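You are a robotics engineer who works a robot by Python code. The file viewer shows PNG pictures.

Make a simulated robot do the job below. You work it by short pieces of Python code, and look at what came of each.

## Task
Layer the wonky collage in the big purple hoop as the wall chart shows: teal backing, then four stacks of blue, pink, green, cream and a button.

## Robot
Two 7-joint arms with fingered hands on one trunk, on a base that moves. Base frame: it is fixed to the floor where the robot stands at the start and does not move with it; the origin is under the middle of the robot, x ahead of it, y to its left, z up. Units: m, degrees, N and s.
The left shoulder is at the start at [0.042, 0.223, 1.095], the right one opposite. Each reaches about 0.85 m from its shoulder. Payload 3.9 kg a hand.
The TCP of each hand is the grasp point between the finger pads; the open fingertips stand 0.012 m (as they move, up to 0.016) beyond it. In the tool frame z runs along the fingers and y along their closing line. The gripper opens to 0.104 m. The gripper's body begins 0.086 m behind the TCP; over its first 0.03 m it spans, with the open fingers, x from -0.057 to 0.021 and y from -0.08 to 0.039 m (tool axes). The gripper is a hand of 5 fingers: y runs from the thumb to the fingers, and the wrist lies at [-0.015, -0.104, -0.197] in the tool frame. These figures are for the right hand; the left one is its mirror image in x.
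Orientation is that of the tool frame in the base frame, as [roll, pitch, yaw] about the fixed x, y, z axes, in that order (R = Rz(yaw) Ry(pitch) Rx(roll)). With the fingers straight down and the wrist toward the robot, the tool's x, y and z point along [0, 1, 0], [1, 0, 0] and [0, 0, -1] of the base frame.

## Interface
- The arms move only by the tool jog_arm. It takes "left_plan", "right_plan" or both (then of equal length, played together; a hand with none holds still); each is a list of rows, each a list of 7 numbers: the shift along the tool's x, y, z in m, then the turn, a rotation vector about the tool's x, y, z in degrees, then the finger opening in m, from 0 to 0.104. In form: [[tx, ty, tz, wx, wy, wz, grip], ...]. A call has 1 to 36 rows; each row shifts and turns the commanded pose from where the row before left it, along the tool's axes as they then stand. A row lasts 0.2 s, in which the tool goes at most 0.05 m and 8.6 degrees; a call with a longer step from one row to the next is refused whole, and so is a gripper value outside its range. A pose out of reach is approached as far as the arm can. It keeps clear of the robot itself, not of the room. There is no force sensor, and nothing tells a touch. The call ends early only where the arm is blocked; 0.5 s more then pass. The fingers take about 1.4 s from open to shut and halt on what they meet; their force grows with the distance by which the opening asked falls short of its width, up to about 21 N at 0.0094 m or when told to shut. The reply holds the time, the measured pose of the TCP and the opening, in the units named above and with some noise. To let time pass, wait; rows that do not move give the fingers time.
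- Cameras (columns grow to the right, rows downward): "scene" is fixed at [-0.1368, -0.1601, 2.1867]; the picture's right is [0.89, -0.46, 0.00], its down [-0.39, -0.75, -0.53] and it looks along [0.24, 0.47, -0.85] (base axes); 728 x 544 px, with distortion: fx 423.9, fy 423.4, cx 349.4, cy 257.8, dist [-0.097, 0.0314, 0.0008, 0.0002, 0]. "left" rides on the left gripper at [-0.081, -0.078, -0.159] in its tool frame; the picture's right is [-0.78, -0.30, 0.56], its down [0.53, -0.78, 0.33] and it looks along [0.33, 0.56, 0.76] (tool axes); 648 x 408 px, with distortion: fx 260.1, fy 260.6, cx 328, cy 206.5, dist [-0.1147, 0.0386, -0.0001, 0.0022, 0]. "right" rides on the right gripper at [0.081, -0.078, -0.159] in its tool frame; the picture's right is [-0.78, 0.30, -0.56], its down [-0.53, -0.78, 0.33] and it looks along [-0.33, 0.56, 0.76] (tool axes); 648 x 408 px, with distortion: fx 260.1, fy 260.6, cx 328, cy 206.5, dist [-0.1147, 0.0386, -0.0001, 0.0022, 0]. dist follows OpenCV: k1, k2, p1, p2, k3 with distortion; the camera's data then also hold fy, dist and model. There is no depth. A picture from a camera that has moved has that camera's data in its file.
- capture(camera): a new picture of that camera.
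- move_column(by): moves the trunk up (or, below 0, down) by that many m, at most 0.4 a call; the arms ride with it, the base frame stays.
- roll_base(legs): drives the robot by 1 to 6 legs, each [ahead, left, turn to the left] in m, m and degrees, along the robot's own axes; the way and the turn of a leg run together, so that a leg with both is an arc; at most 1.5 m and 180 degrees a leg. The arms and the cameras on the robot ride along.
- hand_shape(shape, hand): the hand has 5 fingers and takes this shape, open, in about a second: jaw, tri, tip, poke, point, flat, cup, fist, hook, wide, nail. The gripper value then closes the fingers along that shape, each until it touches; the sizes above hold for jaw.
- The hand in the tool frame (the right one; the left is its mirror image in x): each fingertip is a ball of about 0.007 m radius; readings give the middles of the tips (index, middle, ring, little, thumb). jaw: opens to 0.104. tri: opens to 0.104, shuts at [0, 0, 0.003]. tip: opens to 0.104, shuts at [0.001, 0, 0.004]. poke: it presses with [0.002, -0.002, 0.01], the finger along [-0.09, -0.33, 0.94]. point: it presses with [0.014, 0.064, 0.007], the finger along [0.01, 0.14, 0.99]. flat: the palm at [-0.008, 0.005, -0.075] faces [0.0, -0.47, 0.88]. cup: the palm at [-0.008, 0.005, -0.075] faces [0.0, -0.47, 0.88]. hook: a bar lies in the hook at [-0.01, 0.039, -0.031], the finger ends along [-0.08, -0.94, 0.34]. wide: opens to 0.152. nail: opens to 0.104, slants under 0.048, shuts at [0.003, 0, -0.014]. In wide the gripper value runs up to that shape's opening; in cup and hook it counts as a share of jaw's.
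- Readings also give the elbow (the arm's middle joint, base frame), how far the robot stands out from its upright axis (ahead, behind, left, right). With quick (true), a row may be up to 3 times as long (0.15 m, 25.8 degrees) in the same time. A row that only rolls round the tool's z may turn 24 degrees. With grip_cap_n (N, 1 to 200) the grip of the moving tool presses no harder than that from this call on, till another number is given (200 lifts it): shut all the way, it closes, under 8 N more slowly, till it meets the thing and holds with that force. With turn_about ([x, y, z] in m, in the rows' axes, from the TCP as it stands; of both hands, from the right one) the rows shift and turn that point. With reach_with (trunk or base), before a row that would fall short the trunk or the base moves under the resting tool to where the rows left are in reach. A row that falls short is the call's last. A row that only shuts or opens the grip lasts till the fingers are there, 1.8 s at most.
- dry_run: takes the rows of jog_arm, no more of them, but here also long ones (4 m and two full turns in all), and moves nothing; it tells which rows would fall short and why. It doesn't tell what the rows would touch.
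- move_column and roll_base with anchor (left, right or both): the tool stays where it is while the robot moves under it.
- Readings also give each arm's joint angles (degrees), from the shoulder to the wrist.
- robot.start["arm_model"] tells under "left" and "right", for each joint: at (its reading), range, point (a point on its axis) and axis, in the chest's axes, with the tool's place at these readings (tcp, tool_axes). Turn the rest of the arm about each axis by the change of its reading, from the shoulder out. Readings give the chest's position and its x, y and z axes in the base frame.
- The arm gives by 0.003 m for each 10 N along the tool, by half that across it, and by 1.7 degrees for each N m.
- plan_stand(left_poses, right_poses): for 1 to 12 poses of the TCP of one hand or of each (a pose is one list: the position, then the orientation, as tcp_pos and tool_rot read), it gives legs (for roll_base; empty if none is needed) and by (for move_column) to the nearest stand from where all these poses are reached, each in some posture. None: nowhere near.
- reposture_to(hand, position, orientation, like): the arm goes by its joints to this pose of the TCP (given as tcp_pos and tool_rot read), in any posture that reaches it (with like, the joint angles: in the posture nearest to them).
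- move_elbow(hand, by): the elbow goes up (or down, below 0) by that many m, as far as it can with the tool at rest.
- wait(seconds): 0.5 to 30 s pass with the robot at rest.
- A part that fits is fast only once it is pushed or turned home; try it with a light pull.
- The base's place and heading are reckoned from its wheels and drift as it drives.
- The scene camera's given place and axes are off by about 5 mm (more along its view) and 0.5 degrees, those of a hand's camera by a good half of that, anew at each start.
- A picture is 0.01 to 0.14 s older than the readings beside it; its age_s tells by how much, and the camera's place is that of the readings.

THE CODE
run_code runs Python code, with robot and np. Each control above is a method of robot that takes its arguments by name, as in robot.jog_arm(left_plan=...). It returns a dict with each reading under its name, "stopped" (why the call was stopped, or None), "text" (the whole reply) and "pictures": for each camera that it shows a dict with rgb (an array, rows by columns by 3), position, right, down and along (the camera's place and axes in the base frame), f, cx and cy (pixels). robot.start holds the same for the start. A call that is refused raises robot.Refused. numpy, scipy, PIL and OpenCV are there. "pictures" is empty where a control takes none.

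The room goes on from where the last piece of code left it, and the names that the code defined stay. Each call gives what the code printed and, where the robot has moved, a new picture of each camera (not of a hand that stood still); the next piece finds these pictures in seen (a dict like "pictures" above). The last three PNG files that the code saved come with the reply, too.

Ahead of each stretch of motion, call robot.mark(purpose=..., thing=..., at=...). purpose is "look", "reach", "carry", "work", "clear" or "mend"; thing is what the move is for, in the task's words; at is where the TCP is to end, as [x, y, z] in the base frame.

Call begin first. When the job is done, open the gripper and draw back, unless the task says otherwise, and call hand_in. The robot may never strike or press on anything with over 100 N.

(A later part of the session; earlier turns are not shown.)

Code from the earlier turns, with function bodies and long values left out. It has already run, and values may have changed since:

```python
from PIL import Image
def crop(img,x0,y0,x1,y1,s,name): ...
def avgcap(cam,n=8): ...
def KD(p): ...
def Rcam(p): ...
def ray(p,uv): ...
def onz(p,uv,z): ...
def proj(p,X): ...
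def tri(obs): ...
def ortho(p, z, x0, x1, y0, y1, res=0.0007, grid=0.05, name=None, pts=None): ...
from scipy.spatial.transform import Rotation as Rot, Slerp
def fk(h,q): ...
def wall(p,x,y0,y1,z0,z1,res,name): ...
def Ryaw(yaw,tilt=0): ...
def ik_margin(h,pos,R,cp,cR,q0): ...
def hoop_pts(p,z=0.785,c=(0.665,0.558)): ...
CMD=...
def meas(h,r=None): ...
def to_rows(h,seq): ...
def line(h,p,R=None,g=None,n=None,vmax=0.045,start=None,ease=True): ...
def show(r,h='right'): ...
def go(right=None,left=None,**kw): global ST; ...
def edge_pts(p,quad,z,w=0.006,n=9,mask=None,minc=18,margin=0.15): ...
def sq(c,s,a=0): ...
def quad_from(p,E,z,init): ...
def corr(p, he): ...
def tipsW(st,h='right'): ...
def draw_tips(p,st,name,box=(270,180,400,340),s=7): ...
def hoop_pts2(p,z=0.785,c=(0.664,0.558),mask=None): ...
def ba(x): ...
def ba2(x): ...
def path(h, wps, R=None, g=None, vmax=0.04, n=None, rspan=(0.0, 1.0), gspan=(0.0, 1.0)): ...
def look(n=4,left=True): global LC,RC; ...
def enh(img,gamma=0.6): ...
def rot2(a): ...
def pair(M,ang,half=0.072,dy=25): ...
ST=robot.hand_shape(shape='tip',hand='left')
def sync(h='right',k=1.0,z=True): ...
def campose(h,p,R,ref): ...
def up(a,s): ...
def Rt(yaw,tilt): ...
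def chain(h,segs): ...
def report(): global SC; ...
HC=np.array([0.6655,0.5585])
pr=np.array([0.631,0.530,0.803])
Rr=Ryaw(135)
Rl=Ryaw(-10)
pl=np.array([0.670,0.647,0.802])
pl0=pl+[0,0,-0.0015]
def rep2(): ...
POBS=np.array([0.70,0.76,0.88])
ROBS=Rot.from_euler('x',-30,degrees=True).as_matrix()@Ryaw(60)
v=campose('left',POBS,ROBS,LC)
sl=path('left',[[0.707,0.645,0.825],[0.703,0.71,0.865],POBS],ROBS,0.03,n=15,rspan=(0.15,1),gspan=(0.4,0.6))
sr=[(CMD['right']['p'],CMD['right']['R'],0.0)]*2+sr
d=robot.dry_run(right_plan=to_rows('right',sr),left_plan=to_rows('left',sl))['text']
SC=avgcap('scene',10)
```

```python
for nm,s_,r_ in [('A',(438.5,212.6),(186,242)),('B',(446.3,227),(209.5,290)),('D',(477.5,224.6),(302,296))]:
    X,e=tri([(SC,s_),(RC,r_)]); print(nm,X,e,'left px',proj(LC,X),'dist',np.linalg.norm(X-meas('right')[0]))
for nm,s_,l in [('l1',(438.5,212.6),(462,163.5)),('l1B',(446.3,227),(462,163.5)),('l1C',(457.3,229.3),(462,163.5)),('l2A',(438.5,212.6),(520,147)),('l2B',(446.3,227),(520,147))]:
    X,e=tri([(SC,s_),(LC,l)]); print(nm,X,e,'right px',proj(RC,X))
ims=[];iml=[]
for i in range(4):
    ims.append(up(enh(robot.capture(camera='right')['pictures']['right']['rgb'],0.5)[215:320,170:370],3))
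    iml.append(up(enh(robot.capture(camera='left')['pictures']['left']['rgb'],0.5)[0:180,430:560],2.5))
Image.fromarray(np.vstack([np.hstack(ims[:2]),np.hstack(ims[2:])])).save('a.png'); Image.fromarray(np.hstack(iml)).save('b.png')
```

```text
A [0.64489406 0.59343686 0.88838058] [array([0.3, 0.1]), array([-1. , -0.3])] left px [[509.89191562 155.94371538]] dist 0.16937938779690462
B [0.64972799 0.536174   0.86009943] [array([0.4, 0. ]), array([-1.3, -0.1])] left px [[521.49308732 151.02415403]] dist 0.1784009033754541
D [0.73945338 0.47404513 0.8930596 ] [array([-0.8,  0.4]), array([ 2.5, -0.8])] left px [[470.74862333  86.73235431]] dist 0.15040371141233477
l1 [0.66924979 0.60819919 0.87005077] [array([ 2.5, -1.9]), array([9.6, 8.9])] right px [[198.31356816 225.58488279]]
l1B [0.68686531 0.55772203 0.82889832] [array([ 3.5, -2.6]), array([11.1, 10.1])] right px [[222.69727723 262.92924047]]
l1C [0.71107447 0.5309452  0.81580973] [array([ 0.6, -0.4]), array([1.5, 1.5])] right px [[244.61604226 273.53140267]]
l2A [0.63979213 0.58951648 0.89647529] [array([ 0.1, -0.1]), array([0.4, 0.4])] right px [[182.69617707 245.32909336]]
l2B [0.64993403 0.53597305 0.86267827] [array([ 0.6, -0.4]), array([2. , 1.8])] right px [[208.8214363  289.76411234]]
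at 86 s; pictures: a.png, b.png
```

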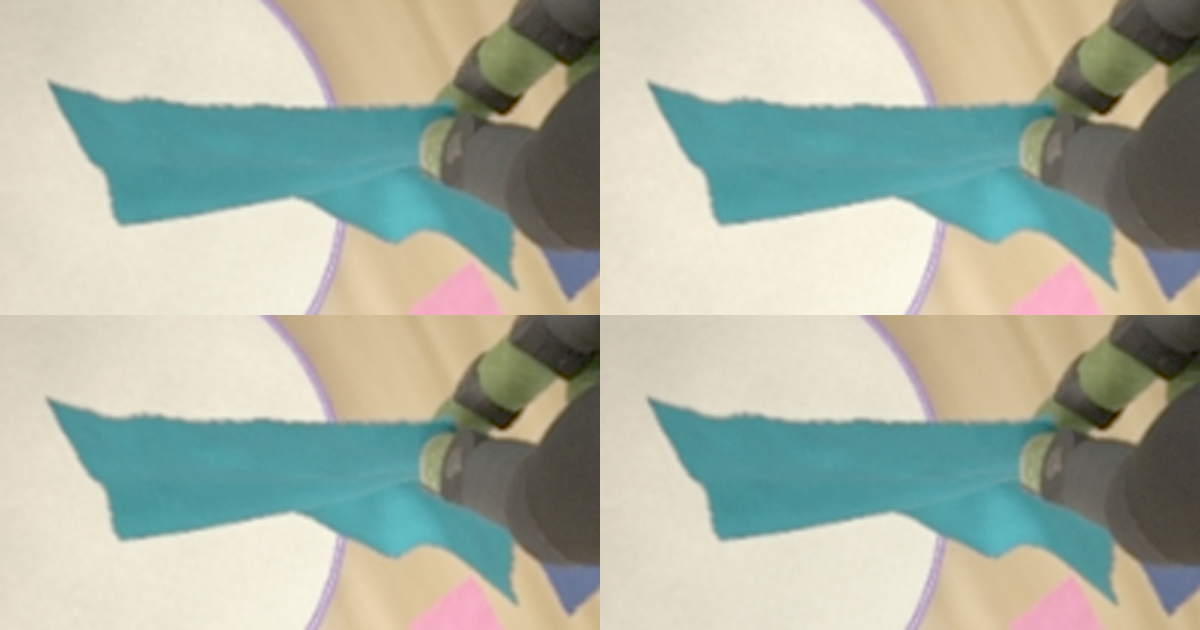

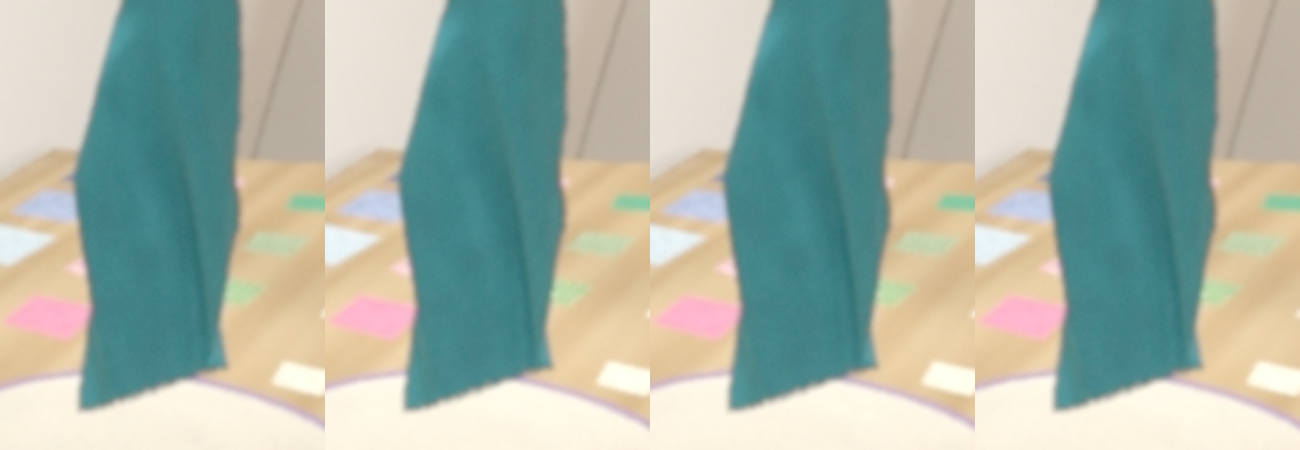

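```python
A,e=tri([(LC,(520,147)),(RC,(186,242))]); print(A,e,np.linalg.norm(A-meas('right')[0]))
Rl=Rot.from_euler('x',-38,degrees=True).as_matrix()@Ryaw(88)
gp=A+np.array([0.006,-0.015,0.003]); pre=gp-Rl[:,2]*0.035+[0,0.015,0]
sl=path('left',[pre+[0.012,0.05,0.0],pre],Rl,0.036,n=8,gspan=(0,0.15))
d=robot.dry_run(left_plan=to_rows('left',sl+[(gp,Rl,0.036)]))['text']; print(d[:400])
if 'short' not in d:
    robot.mark(purpose="mend",thing="teal backing",at=gp.tolist())
    r=go(left=sl); look(4)
    crop(enh(RC['rgb'],0.5),100,140,300,330,5,'a.png'); crop(enh(LC['rgb'],0.5),280,130,480,340,5,'b.png')
    print(proj(LC,A),proj(RC,A),proj(RC,tipsW(ST,'left')[[0,4]]),proj(LC,tipsW(ST,'left')[[0,4]]))
```

```text
[0.6418178  0.59092452 0.89784676] [array([-2.4, -0.9]), array([-1.8,  1. ])] 0.1614351408796272
every row is in reach
left fingertips at the last pose, as now bent (base frame): [[0.67, 0.573, 0.898], [0.645, 0.612, 0.932], [0.641, 0.63, 0.928], [0.641, 0.643, 0.927], [0.625, 0.575, 0.898]]
t 91.2 stop None pos [0.6473 0.6121 0.9283] rot [178.2, 38.0, 87.5] err mm [-0.5 -0.4 -0.1] gap 0.0355 q [106.7, 45.1, -41.5, 131.5, 79.7, -88.2, 92.9]
   idx [-0.0002  0.0256  0.0043] thumb [ 0.0005 -0.0257  0.0033]
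[[354.36402048 270.62953056]] [[184.09838579 242.66686186]] [[210.18726145 208.41864981]
 [156.29527155 225.19518537]] [[323.39811742 228.37256398]
 [342.91992252 288.74046036]]
at 92 s; pictures: scene, left, a.png, b.png
```

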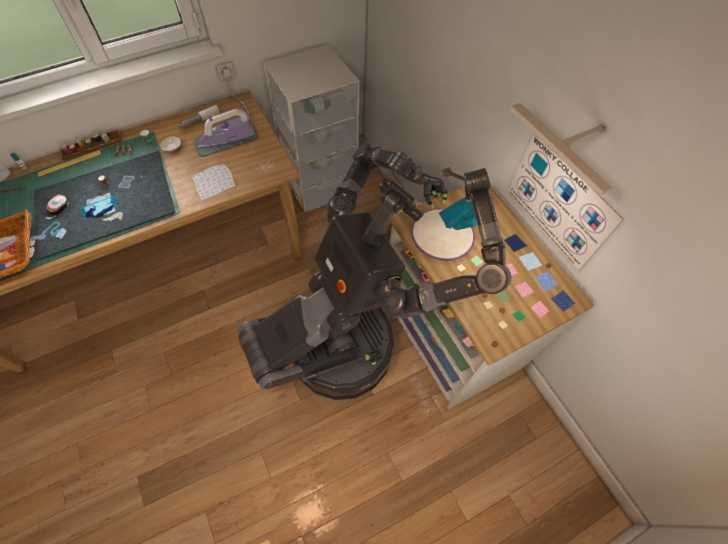

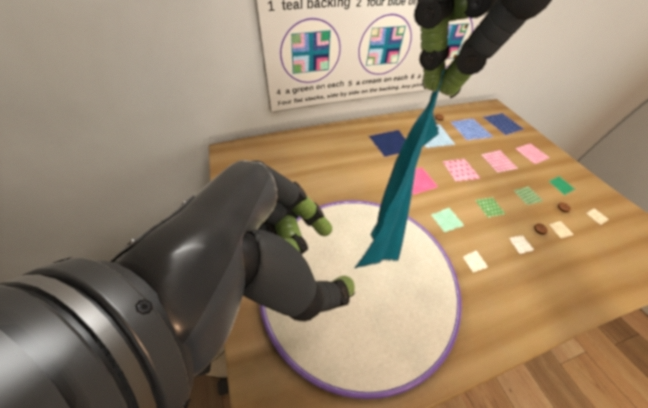

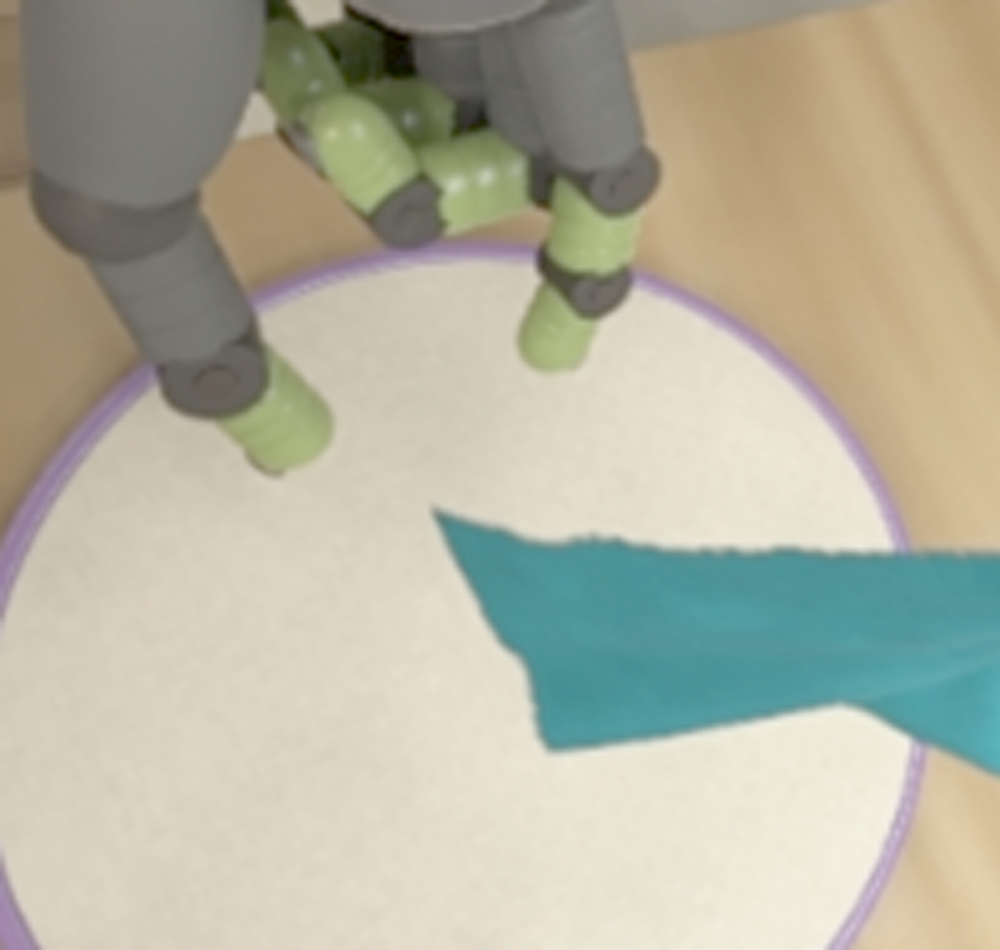

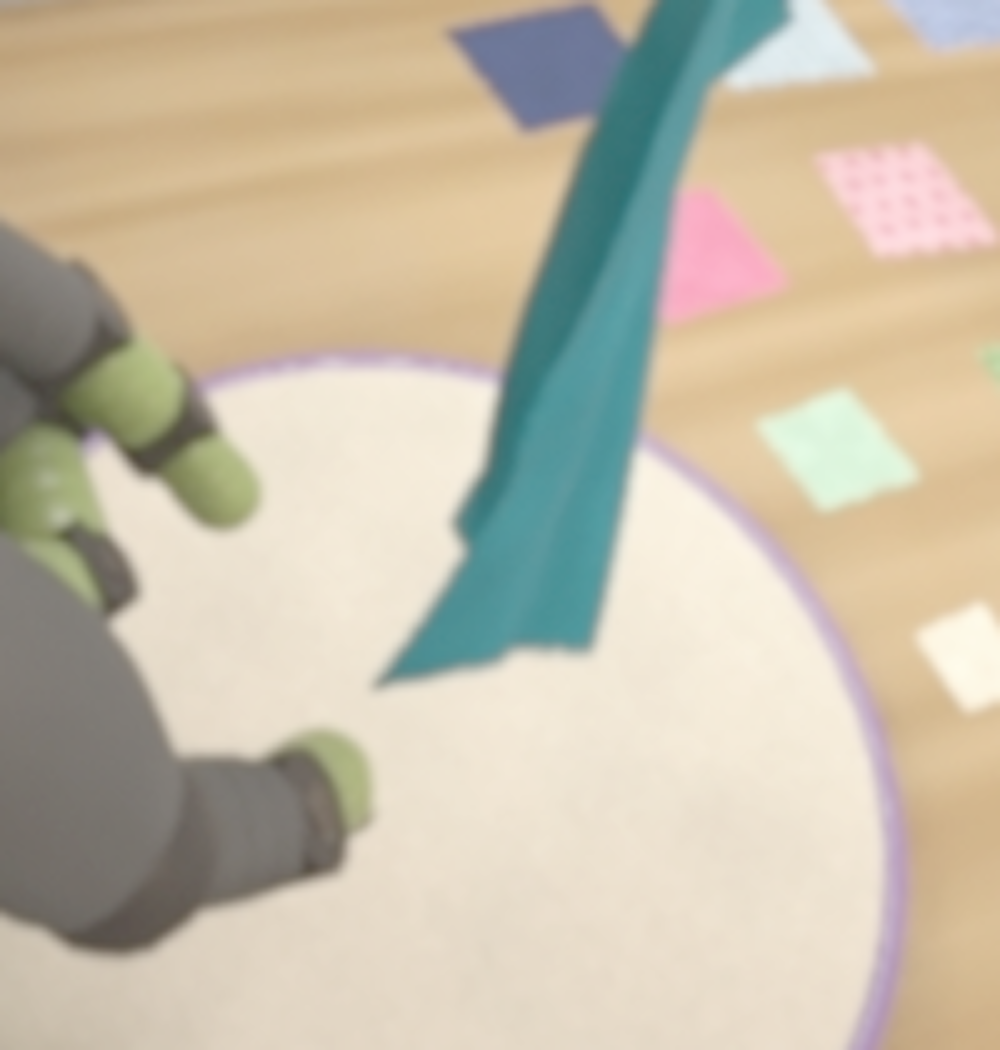

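```python
A2,e=tri([(LC,(354.4,267)),(RC,(186.3,241.3))]); print(A2,e)
B2,e=tri([(LC,(398,260)),(RC,(209.5,290))]); print(B2,e)
N2,e=tri([(LC,(373,240)),(RC,(207,248))]); print(N2,e)
u1=(meas('right')[0]-A2); u1/=np.linalg.norm(u1); u2=(B2-A2)/np.linalg.norm(B2-A2)
Am=0.5*(A+A2); gp=Am+0.012*u1+0.012*u2-0.0035*Rl[:,2]; print(gp)
sync('left',0.7)
sl=line('left',gp,g=0.03,n=5); 
r=go(left=sl); look(3)
crop(enh(RC['rgb'],0.5),130,170,280,320,6,'a.png'); crop(enh(LC['rgb'],0.5),280,170,430,320,6,'b.png')
```

```text
[0.64353031 0.59071969 0.90154623] [array([-0.1, -0.1]), array([-0.1,  0.1])]
[0.65035008 0.53519285 0.86490515] [array([0.2, 0.3]), array([ 0.2, -0.3])]
[0.65361508 0.57329028 0.92136759] [array([-0.6, -0.7]), array([-0.5,  0.6])]
[0.64812474 0.57754802 0.90569113]
t 95.9 stop None pos [0.6482 0.5777 0.9052] rot [178.3, 38.0, 87.5] err mm [ 0.1  0.2 -0.5] gap 0.0297 q [105.5, 39.7, -46.4, 133.0, 72.5, -88.1, 97.6]
   idx [-0.0001  0.0207  0.0036] thumb [-0.0005 -0.0217  0.0032]
at 96 s; pictures: scene, left, a.png, b.png
```

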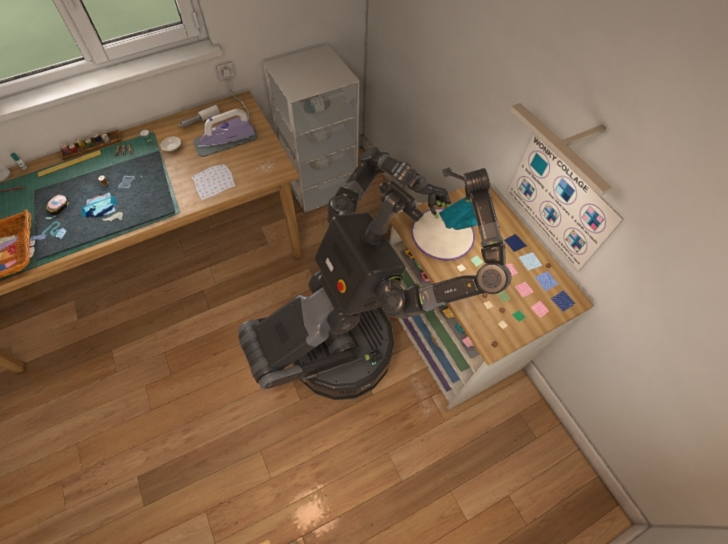

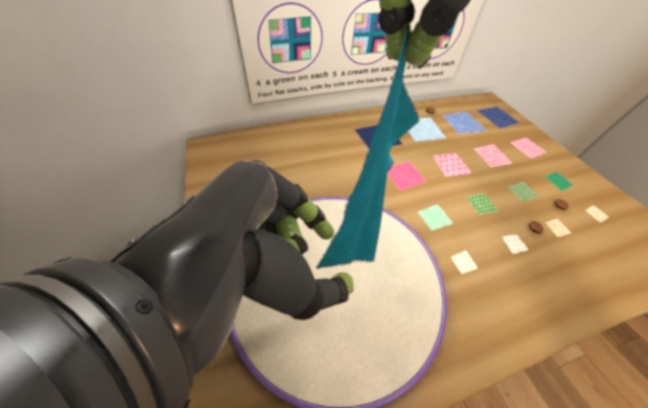

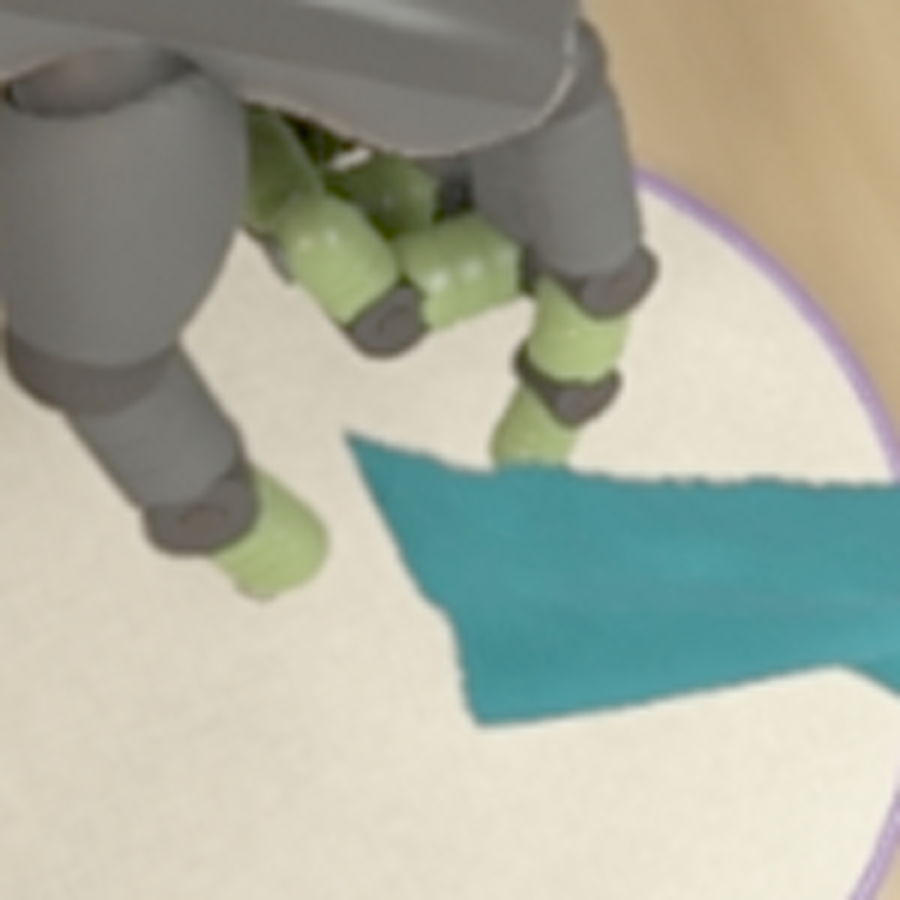

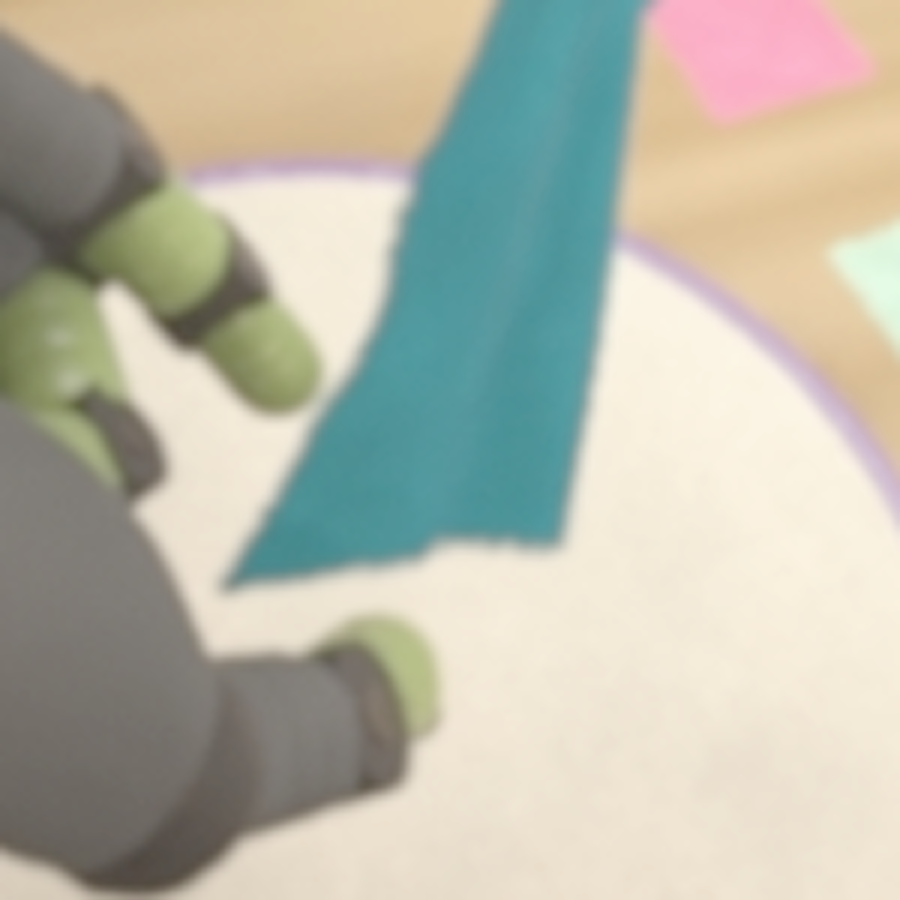

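```python
r=go(left=[(gp,Rl,g) for g in (0.02,0.01,0.0)],grip_cap_n=8); look(2)
crop(enh(RC['rgb'],0.5),130,170,280,320,5,'a.png')
YR,YL=HC[1]-0.0695,HC[1]+0.0695
Rr=Ryaw(115); Rl2=Rot.from_euler('x',-12,degrees=True).as_matrix()@Ryaw(68)
sr=line('right',[0.748,YR,0.972],Rr,n=10); sl=line('left',[0.748,YL,0.972],Rl2,n=10)
print([round(float(np.linalg.norm(a[0]-b[0])),3) for a,b in zip(sr,sl)])
d=robot.dry_run(right_plan=to_rows('right',sr),left_plan=to_rows('left',sl))['text']; print(d[:300])
if 'short' not in d:
    robot.mark(purpose="carry",thing="teal backing",at=[0.748,YR,0.972])
    r=go(sr,sl); look(4)
```

```text
t 100.9 stop None pos [0.6482 0.5778 0.9054] rot [178.2, 38.0, 87.4] err mm [ 0.1  0.3 -0.3] gap 0.0 q [105.5, 39.7, -46.3, 133.0, 72.5, -88.1, 97.6]
   idx [-0.0007  0.0061  0.0043] thumb [ 0.0004 -0.0086  0.0036]
[0.144, 0.138, 0.13, 0.123, 0.119, 0.12, 0.125, 0.131, 0.137, 0.139]
every row is in reach
left fingertips at the last pose, as now bent (base frame): [[0.753, 0.624, 0.967], [0.748, 0.649, 1.017], [0.751, 0.666, 1.022], [0.754, 0.678, 1.025], [0.741, 0.631, 0.967]]
right fingertips at the last pose, as now bent (base frame): [[0.75, 0.493, 0.968], [0.749, 0.48, 1.03
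t 104.6 stop None pos [0.7468 0.4907 0.9732] rot [179.9, 0.1, 114.9] err mm [-1.2  1.7  1.2] gap 0.0001 q [144.0, 30.4, -82.2, 94.0, -85.8, 83.3, -137.1]
   idx [0.0026 0.0037 0.0035] thumb [ 0.0001 -0.0047  0.0035]
t 104.6 stop None pos [0.7497 0.6276 0.9718] rot [175.4, 11.3, 67.7] err mm [ 1.7 -0.4 -0.2] gap 0.0 q [119.8, 32.8, -50.2, 99.6, 80.2, -95.2, 46.1]
   idx [-0.0031  0.0058  0.0049] thumb [-0.0013 -0.0068  0.0025]
at 105 s; pictures: scene, right, left, a.png
```

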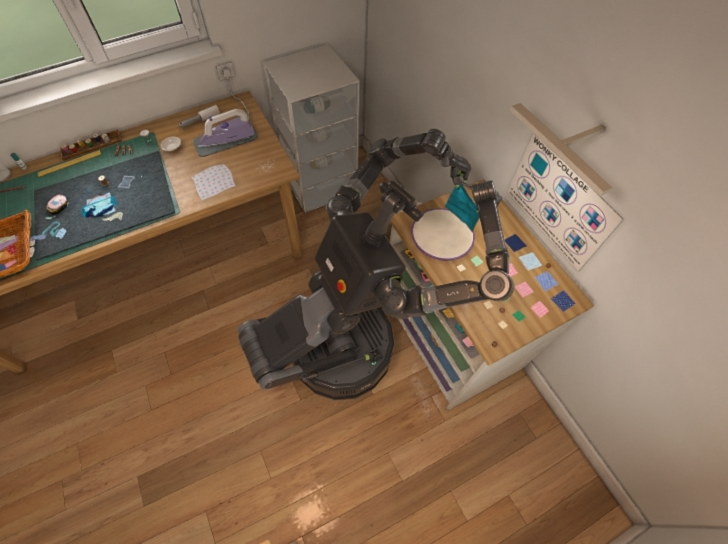

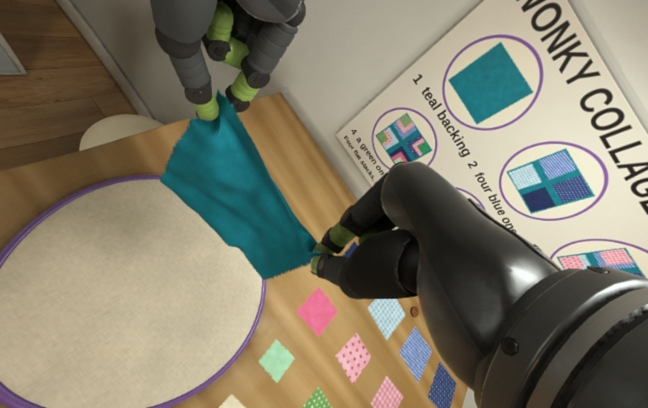

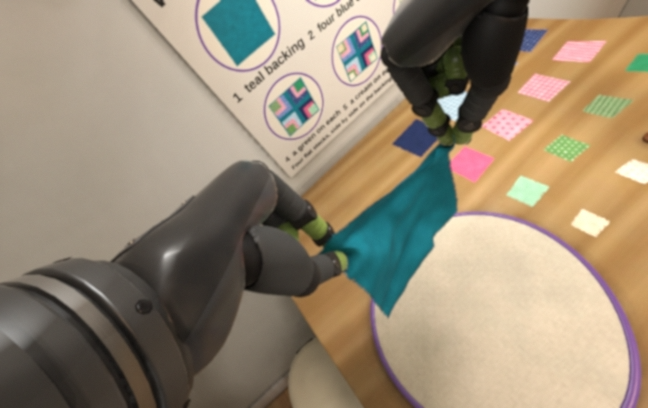

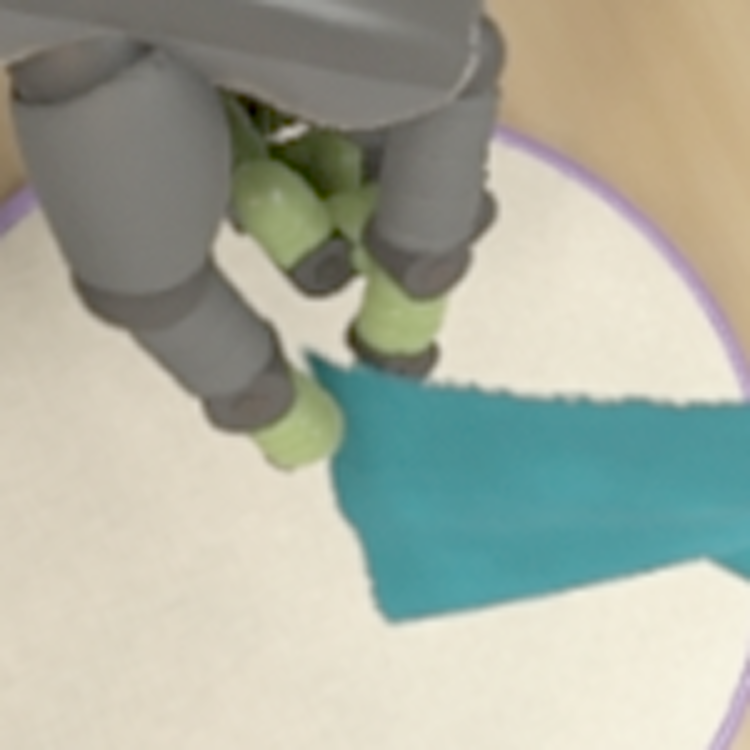

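```python
look(8)
crop(enh(RC['rgb'],0.5),145,75,345,295,5,'a.png'); crop(enh(LC['rgb'],0.5),300,120,490,330,5,'b.png')
for nm,l,r_ in [('far-left',(388,317),(160,179)),('far-right',(457,211),(264,279)),('kink',(434,244),(238,248))]:
    print(nm,tri([(LC,l),(RC,r_)]))
```

```text
far-left (array([0.7153278 , 0.63378717, 0.86075687]), [array([1. , 1.2]), array([ 1.4, -0.7])])
far-right (array([0.7531302, 0.4847177, 0.825613 ]), [array([0.5, 0.5]), array([ 0.6, -0.4])])
kink (array([0.75157924, 0.5332396 , 0.81560605]), [array([-0.9, -0.9]), array([-1.1,  0.6])])
at 107 s; pictures: a.png, b.png
```

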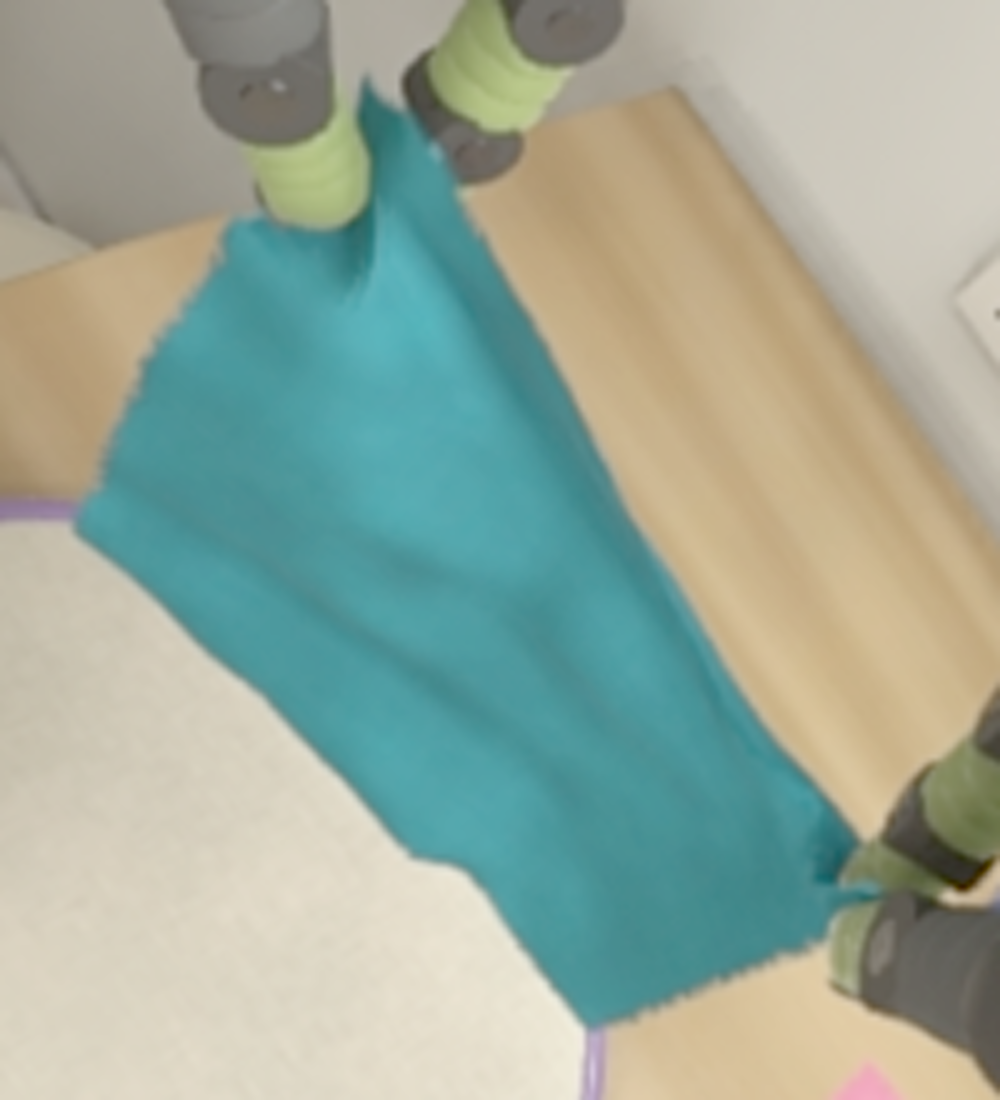

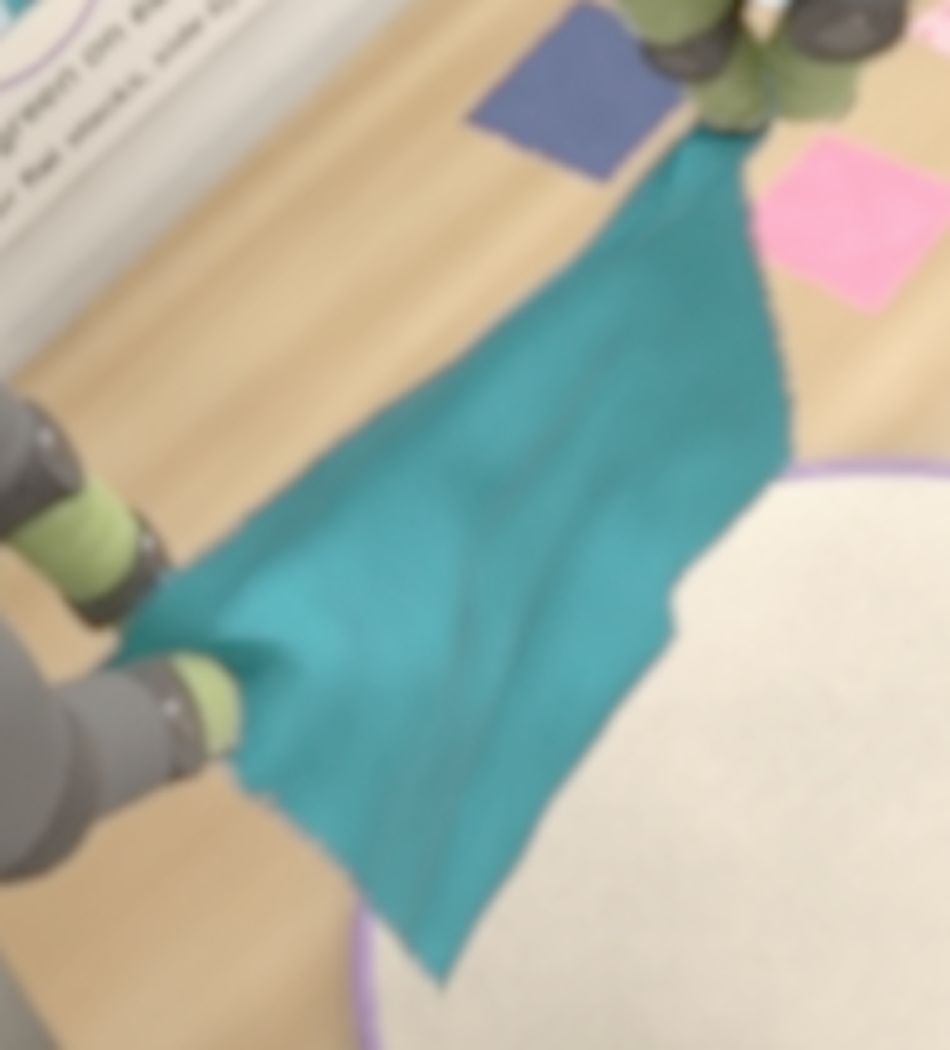

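```python
sync('right',0.7); sync('left',0.7)
W=[(0.772,0.958),(0.776,0.935),(0.745,0.897),(0.70,0.865),(0.665,0.845)]
sr=path('right',[[x,YR,z] for x,z in W],n=14); sl=path('left',[[x,YL,z] for x,z in W],Ryaw(66),n=14)
d=robot.dry_run(right_plan=to_rows('right',sr),left_plan=to_rows('left',sl))['text']; print(d[:300])
if 'short' not in d:
    robot.mark(purpose="carry",thing="teal backing",at=[0.597,YR,0.804])
    r=go(sr,sl); rep2()
```

```text
every row is in reach
left fingertips at the last pose, as now bent (base frame): [[0.668, 0.624, 0.84], [0.666, 0.638, 0.904], [0.671, 0.654, 0.91], [0.674, 0.665, 0.915], [0.657, 0.631, 0.842]]
right fingertips at the last pose, as now bent (base frame): [[0.668, 0.492, 0.84], [0.667, 0.479, 0.903
t 110.4 stop None pos [0.6632 0.4897 0.8445] rot [179.8, 0.1, 114.9] err mm [-1.8  0.7 -0.5] gap 0.0001 q [137.6, 39.0, -87.5, 125.3, -97.3, 76.7, -114.4]
   idx [0.0026 0.0037 0.0035] thumb [ 0.0001 -0.0047  0.0035]
t 110.4 stop None pos [0.6631 0.6281 0.8447] rot [-179.8, 0.1, 65.8] err mm [-1.9  0.1 -0.3] gap 0.0 q [111.4, 37.9, -57.6, 126.8, 74.8, -98.4, 58.5]
   idx [-0.0031  0.0058  0.0049] thumb [-0.0013 -0.0068  0.0025]
at 111 s; pictures: scene, right, left, a.png
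```

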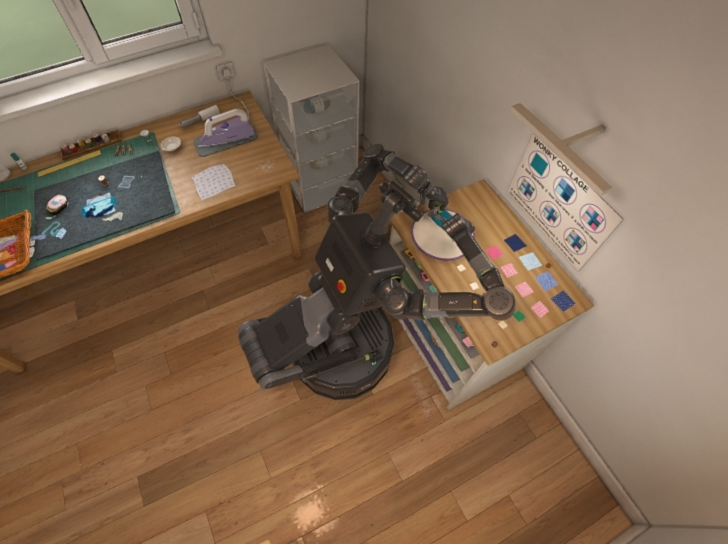

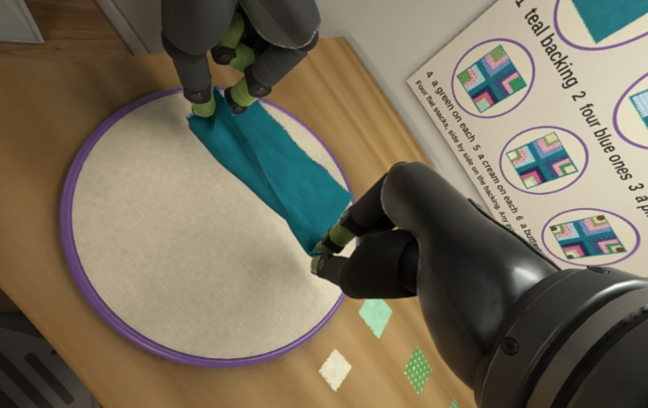

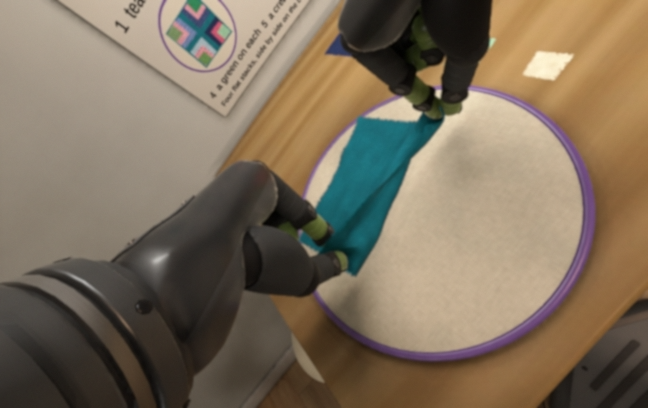

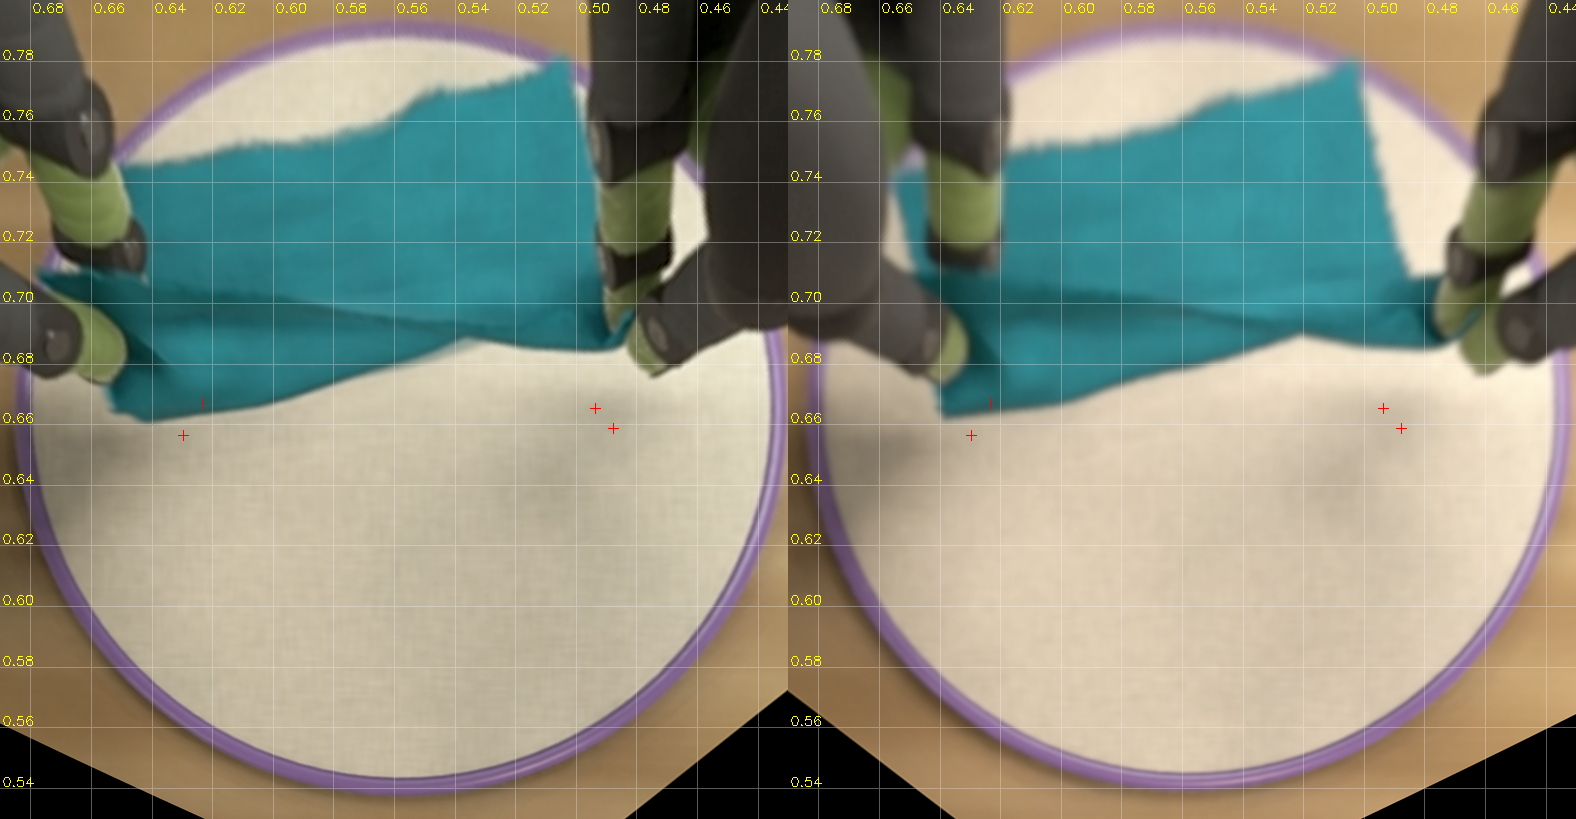

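```python
W=[(0.63,0.826),(0.598,0.811)]
sr=path('right',[[x,YR-0.001,z] for x,z in W],Ryaw(122),n=9); sl=path('left',[[x,YL,z] for x,z in W],Ryaw(58),n=9)
d=robot.dry_run(right_plan=to_rows('right',sr),left_plan=to_rows('left',sl))['text']; print(d[:300])
if 'short' not in d:
    r=go(sr,sl); rep2()
```

```text
every row is in reach
left fingertips at the last pose, as now bent (base frame): [[0.6, 0.623, 0.806], [0.6, 0.638, 0.87], [0.607, 0.652, 0.876], [0.611, 0.664, 0.881], [0.59, 0.632, 0.808]]
right fingertips at the last pose, as now bent (base frame): [[0.6, 0.491, 0.806], [0.601, 0.479, 0.869], [0
t 113.1 stop None pos [0.5974 0.4881 0.8111] rot [179.9, 0.0, 122.0] err mm [-0.6  0.1  0.1] gap 0.0001 q [135.2, 42.2, -86.2, 138.8, -99.5, 75.1, -110.2]
   idx [0.0026 0.0037 0.0035] thumb [ 0.0001 -0.0047  0.0035]
t 113.1 stop None pos [0.5961 0.6274 0.8116] rot [-179.9, 0.0, 58.3] err mm [-1.9 -0.6  0.6] gap 0.0 q [107.2, 41.0, -56.0, 140.6, 76.7, -96.6, 61.8]
   idx [-0.0031  0.0058  0.0049] thumb [-0.0011 -0.005   0.0031]
at 113 s; pictures: scene, right, left, a.png
```

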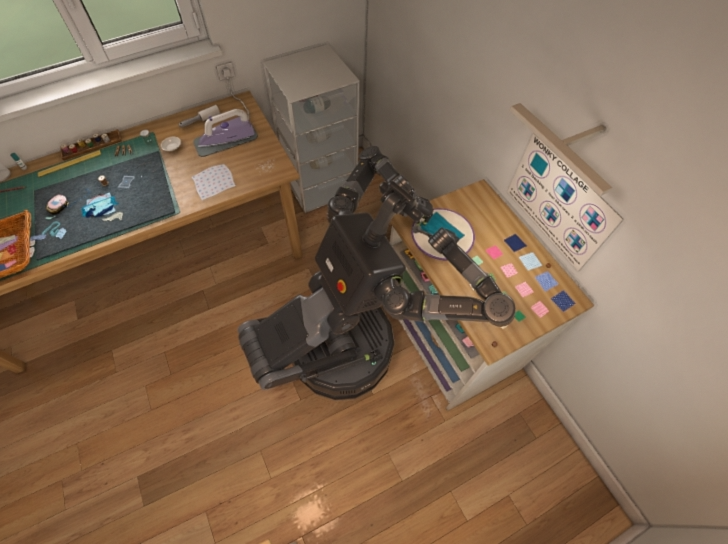

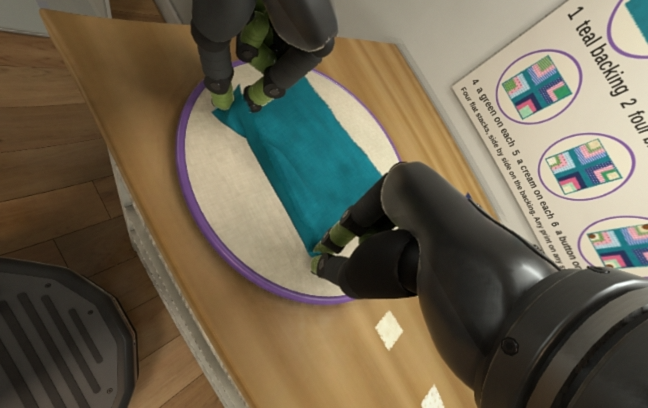

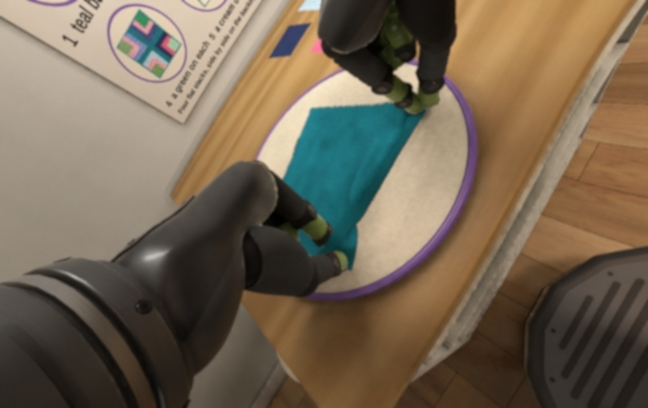

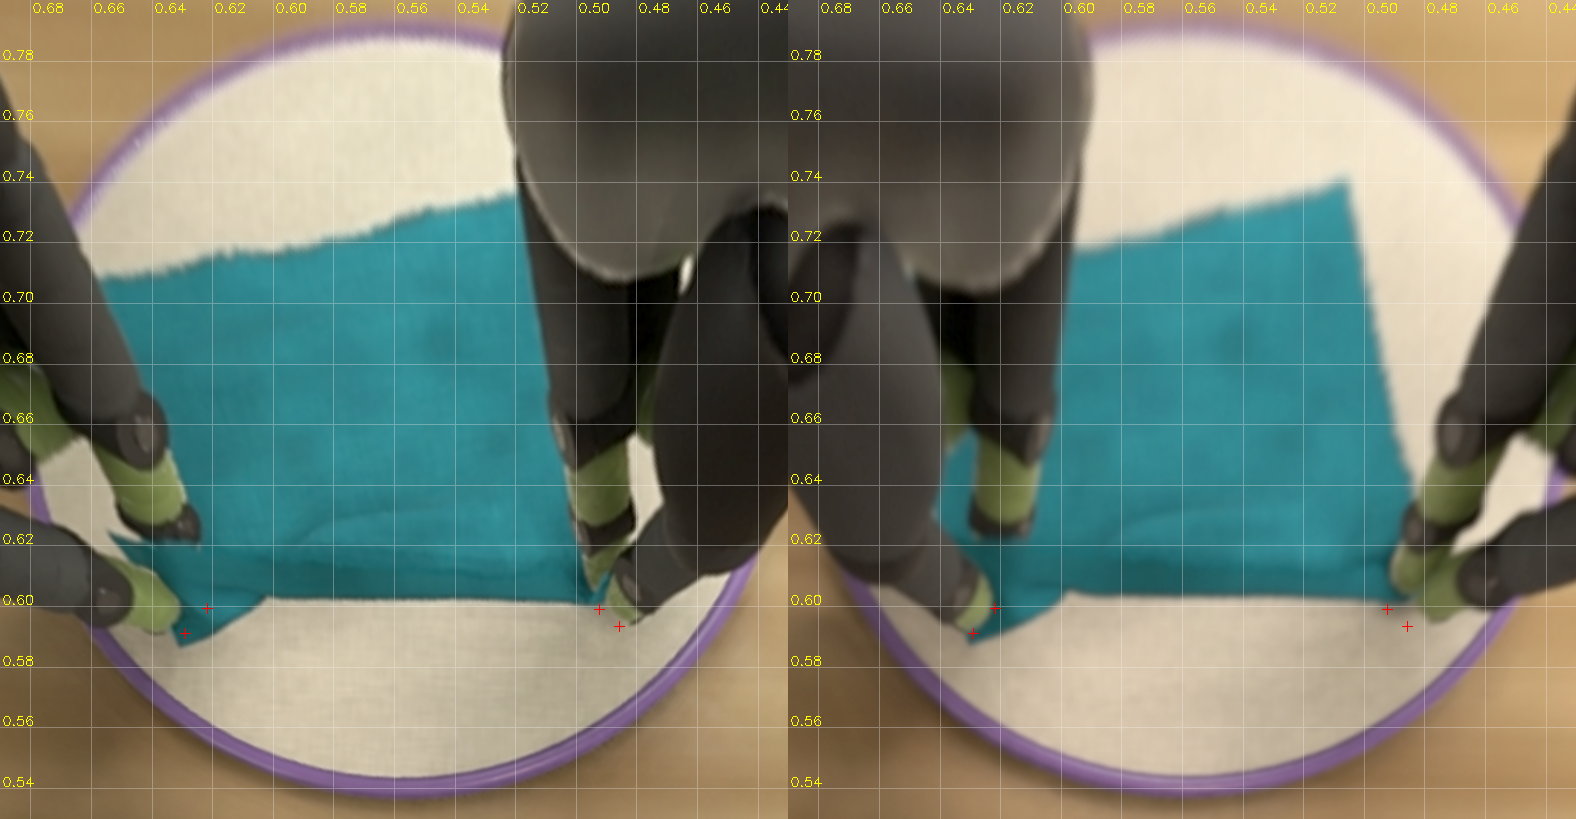

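```python
sync('right',0.7)
R=CMD['right']['R']; p=CMD['right']['p'].copy(); yv=R[:,1]
p1=np.array([p[0]+0.001,p[1],0.8048])
seq=[(0.5*(p+p1),R,0.0),(p1,R,0.0),(p1,R,0.012),(p1-yv*0.008,R,0.012),(p1-yv*0.016,R,0.012),(p1-yv*0.022+[0,0,0.001],R,0.012)]
pin=np.array([0.727,0.512,0.812])
seq=chain('right',[lambda:seq,lambda:path('right',[p1-yv*0.02+[0,0,0.016],[0.66,0.495,0.835],pin+[-0.008,-0.002,0.012],pin],Ryaw(115),0.006,n=10,gspan=(0.3,0.4))])
d=robot.dry_run(right_plan=to_rows('right',seq))['text']; print(d[:300])
if 'short' not in d:
    robot.mark(purpose="mend",thing="teal backing",at=pin.tolist())
    r=go(seq); rep2()
    crop(enh(RC['rgb'],0.6),40,90,340,400,3.5,'b.png')
```

```text
every row is in reach
right fingertips at the last pose, as now bent (base frame): [[0.73, 0.515, 0.807], [0.729, 0.503, 0.87], [0.734, 0.487, 0.877], [0.738, 0.476, 0.881], [0.723, 0.51, 0.808]]
t 117.3 stop None pos [0.7284 0.5106 0.8117] rot [179.8, 0.1, 115.1] err mm [ 1.4 -1.4 -0.3] gap 0.006 q [130.4, 33.4, -90.6, 113.9, -104.5, 72.1, -119.8]
   idx [0.0003 0.0105 0.0034] thumb [ 0.0005 -0.0104  0.0028]
at 117 s; pictures: scene, right, a.png, b.png
```

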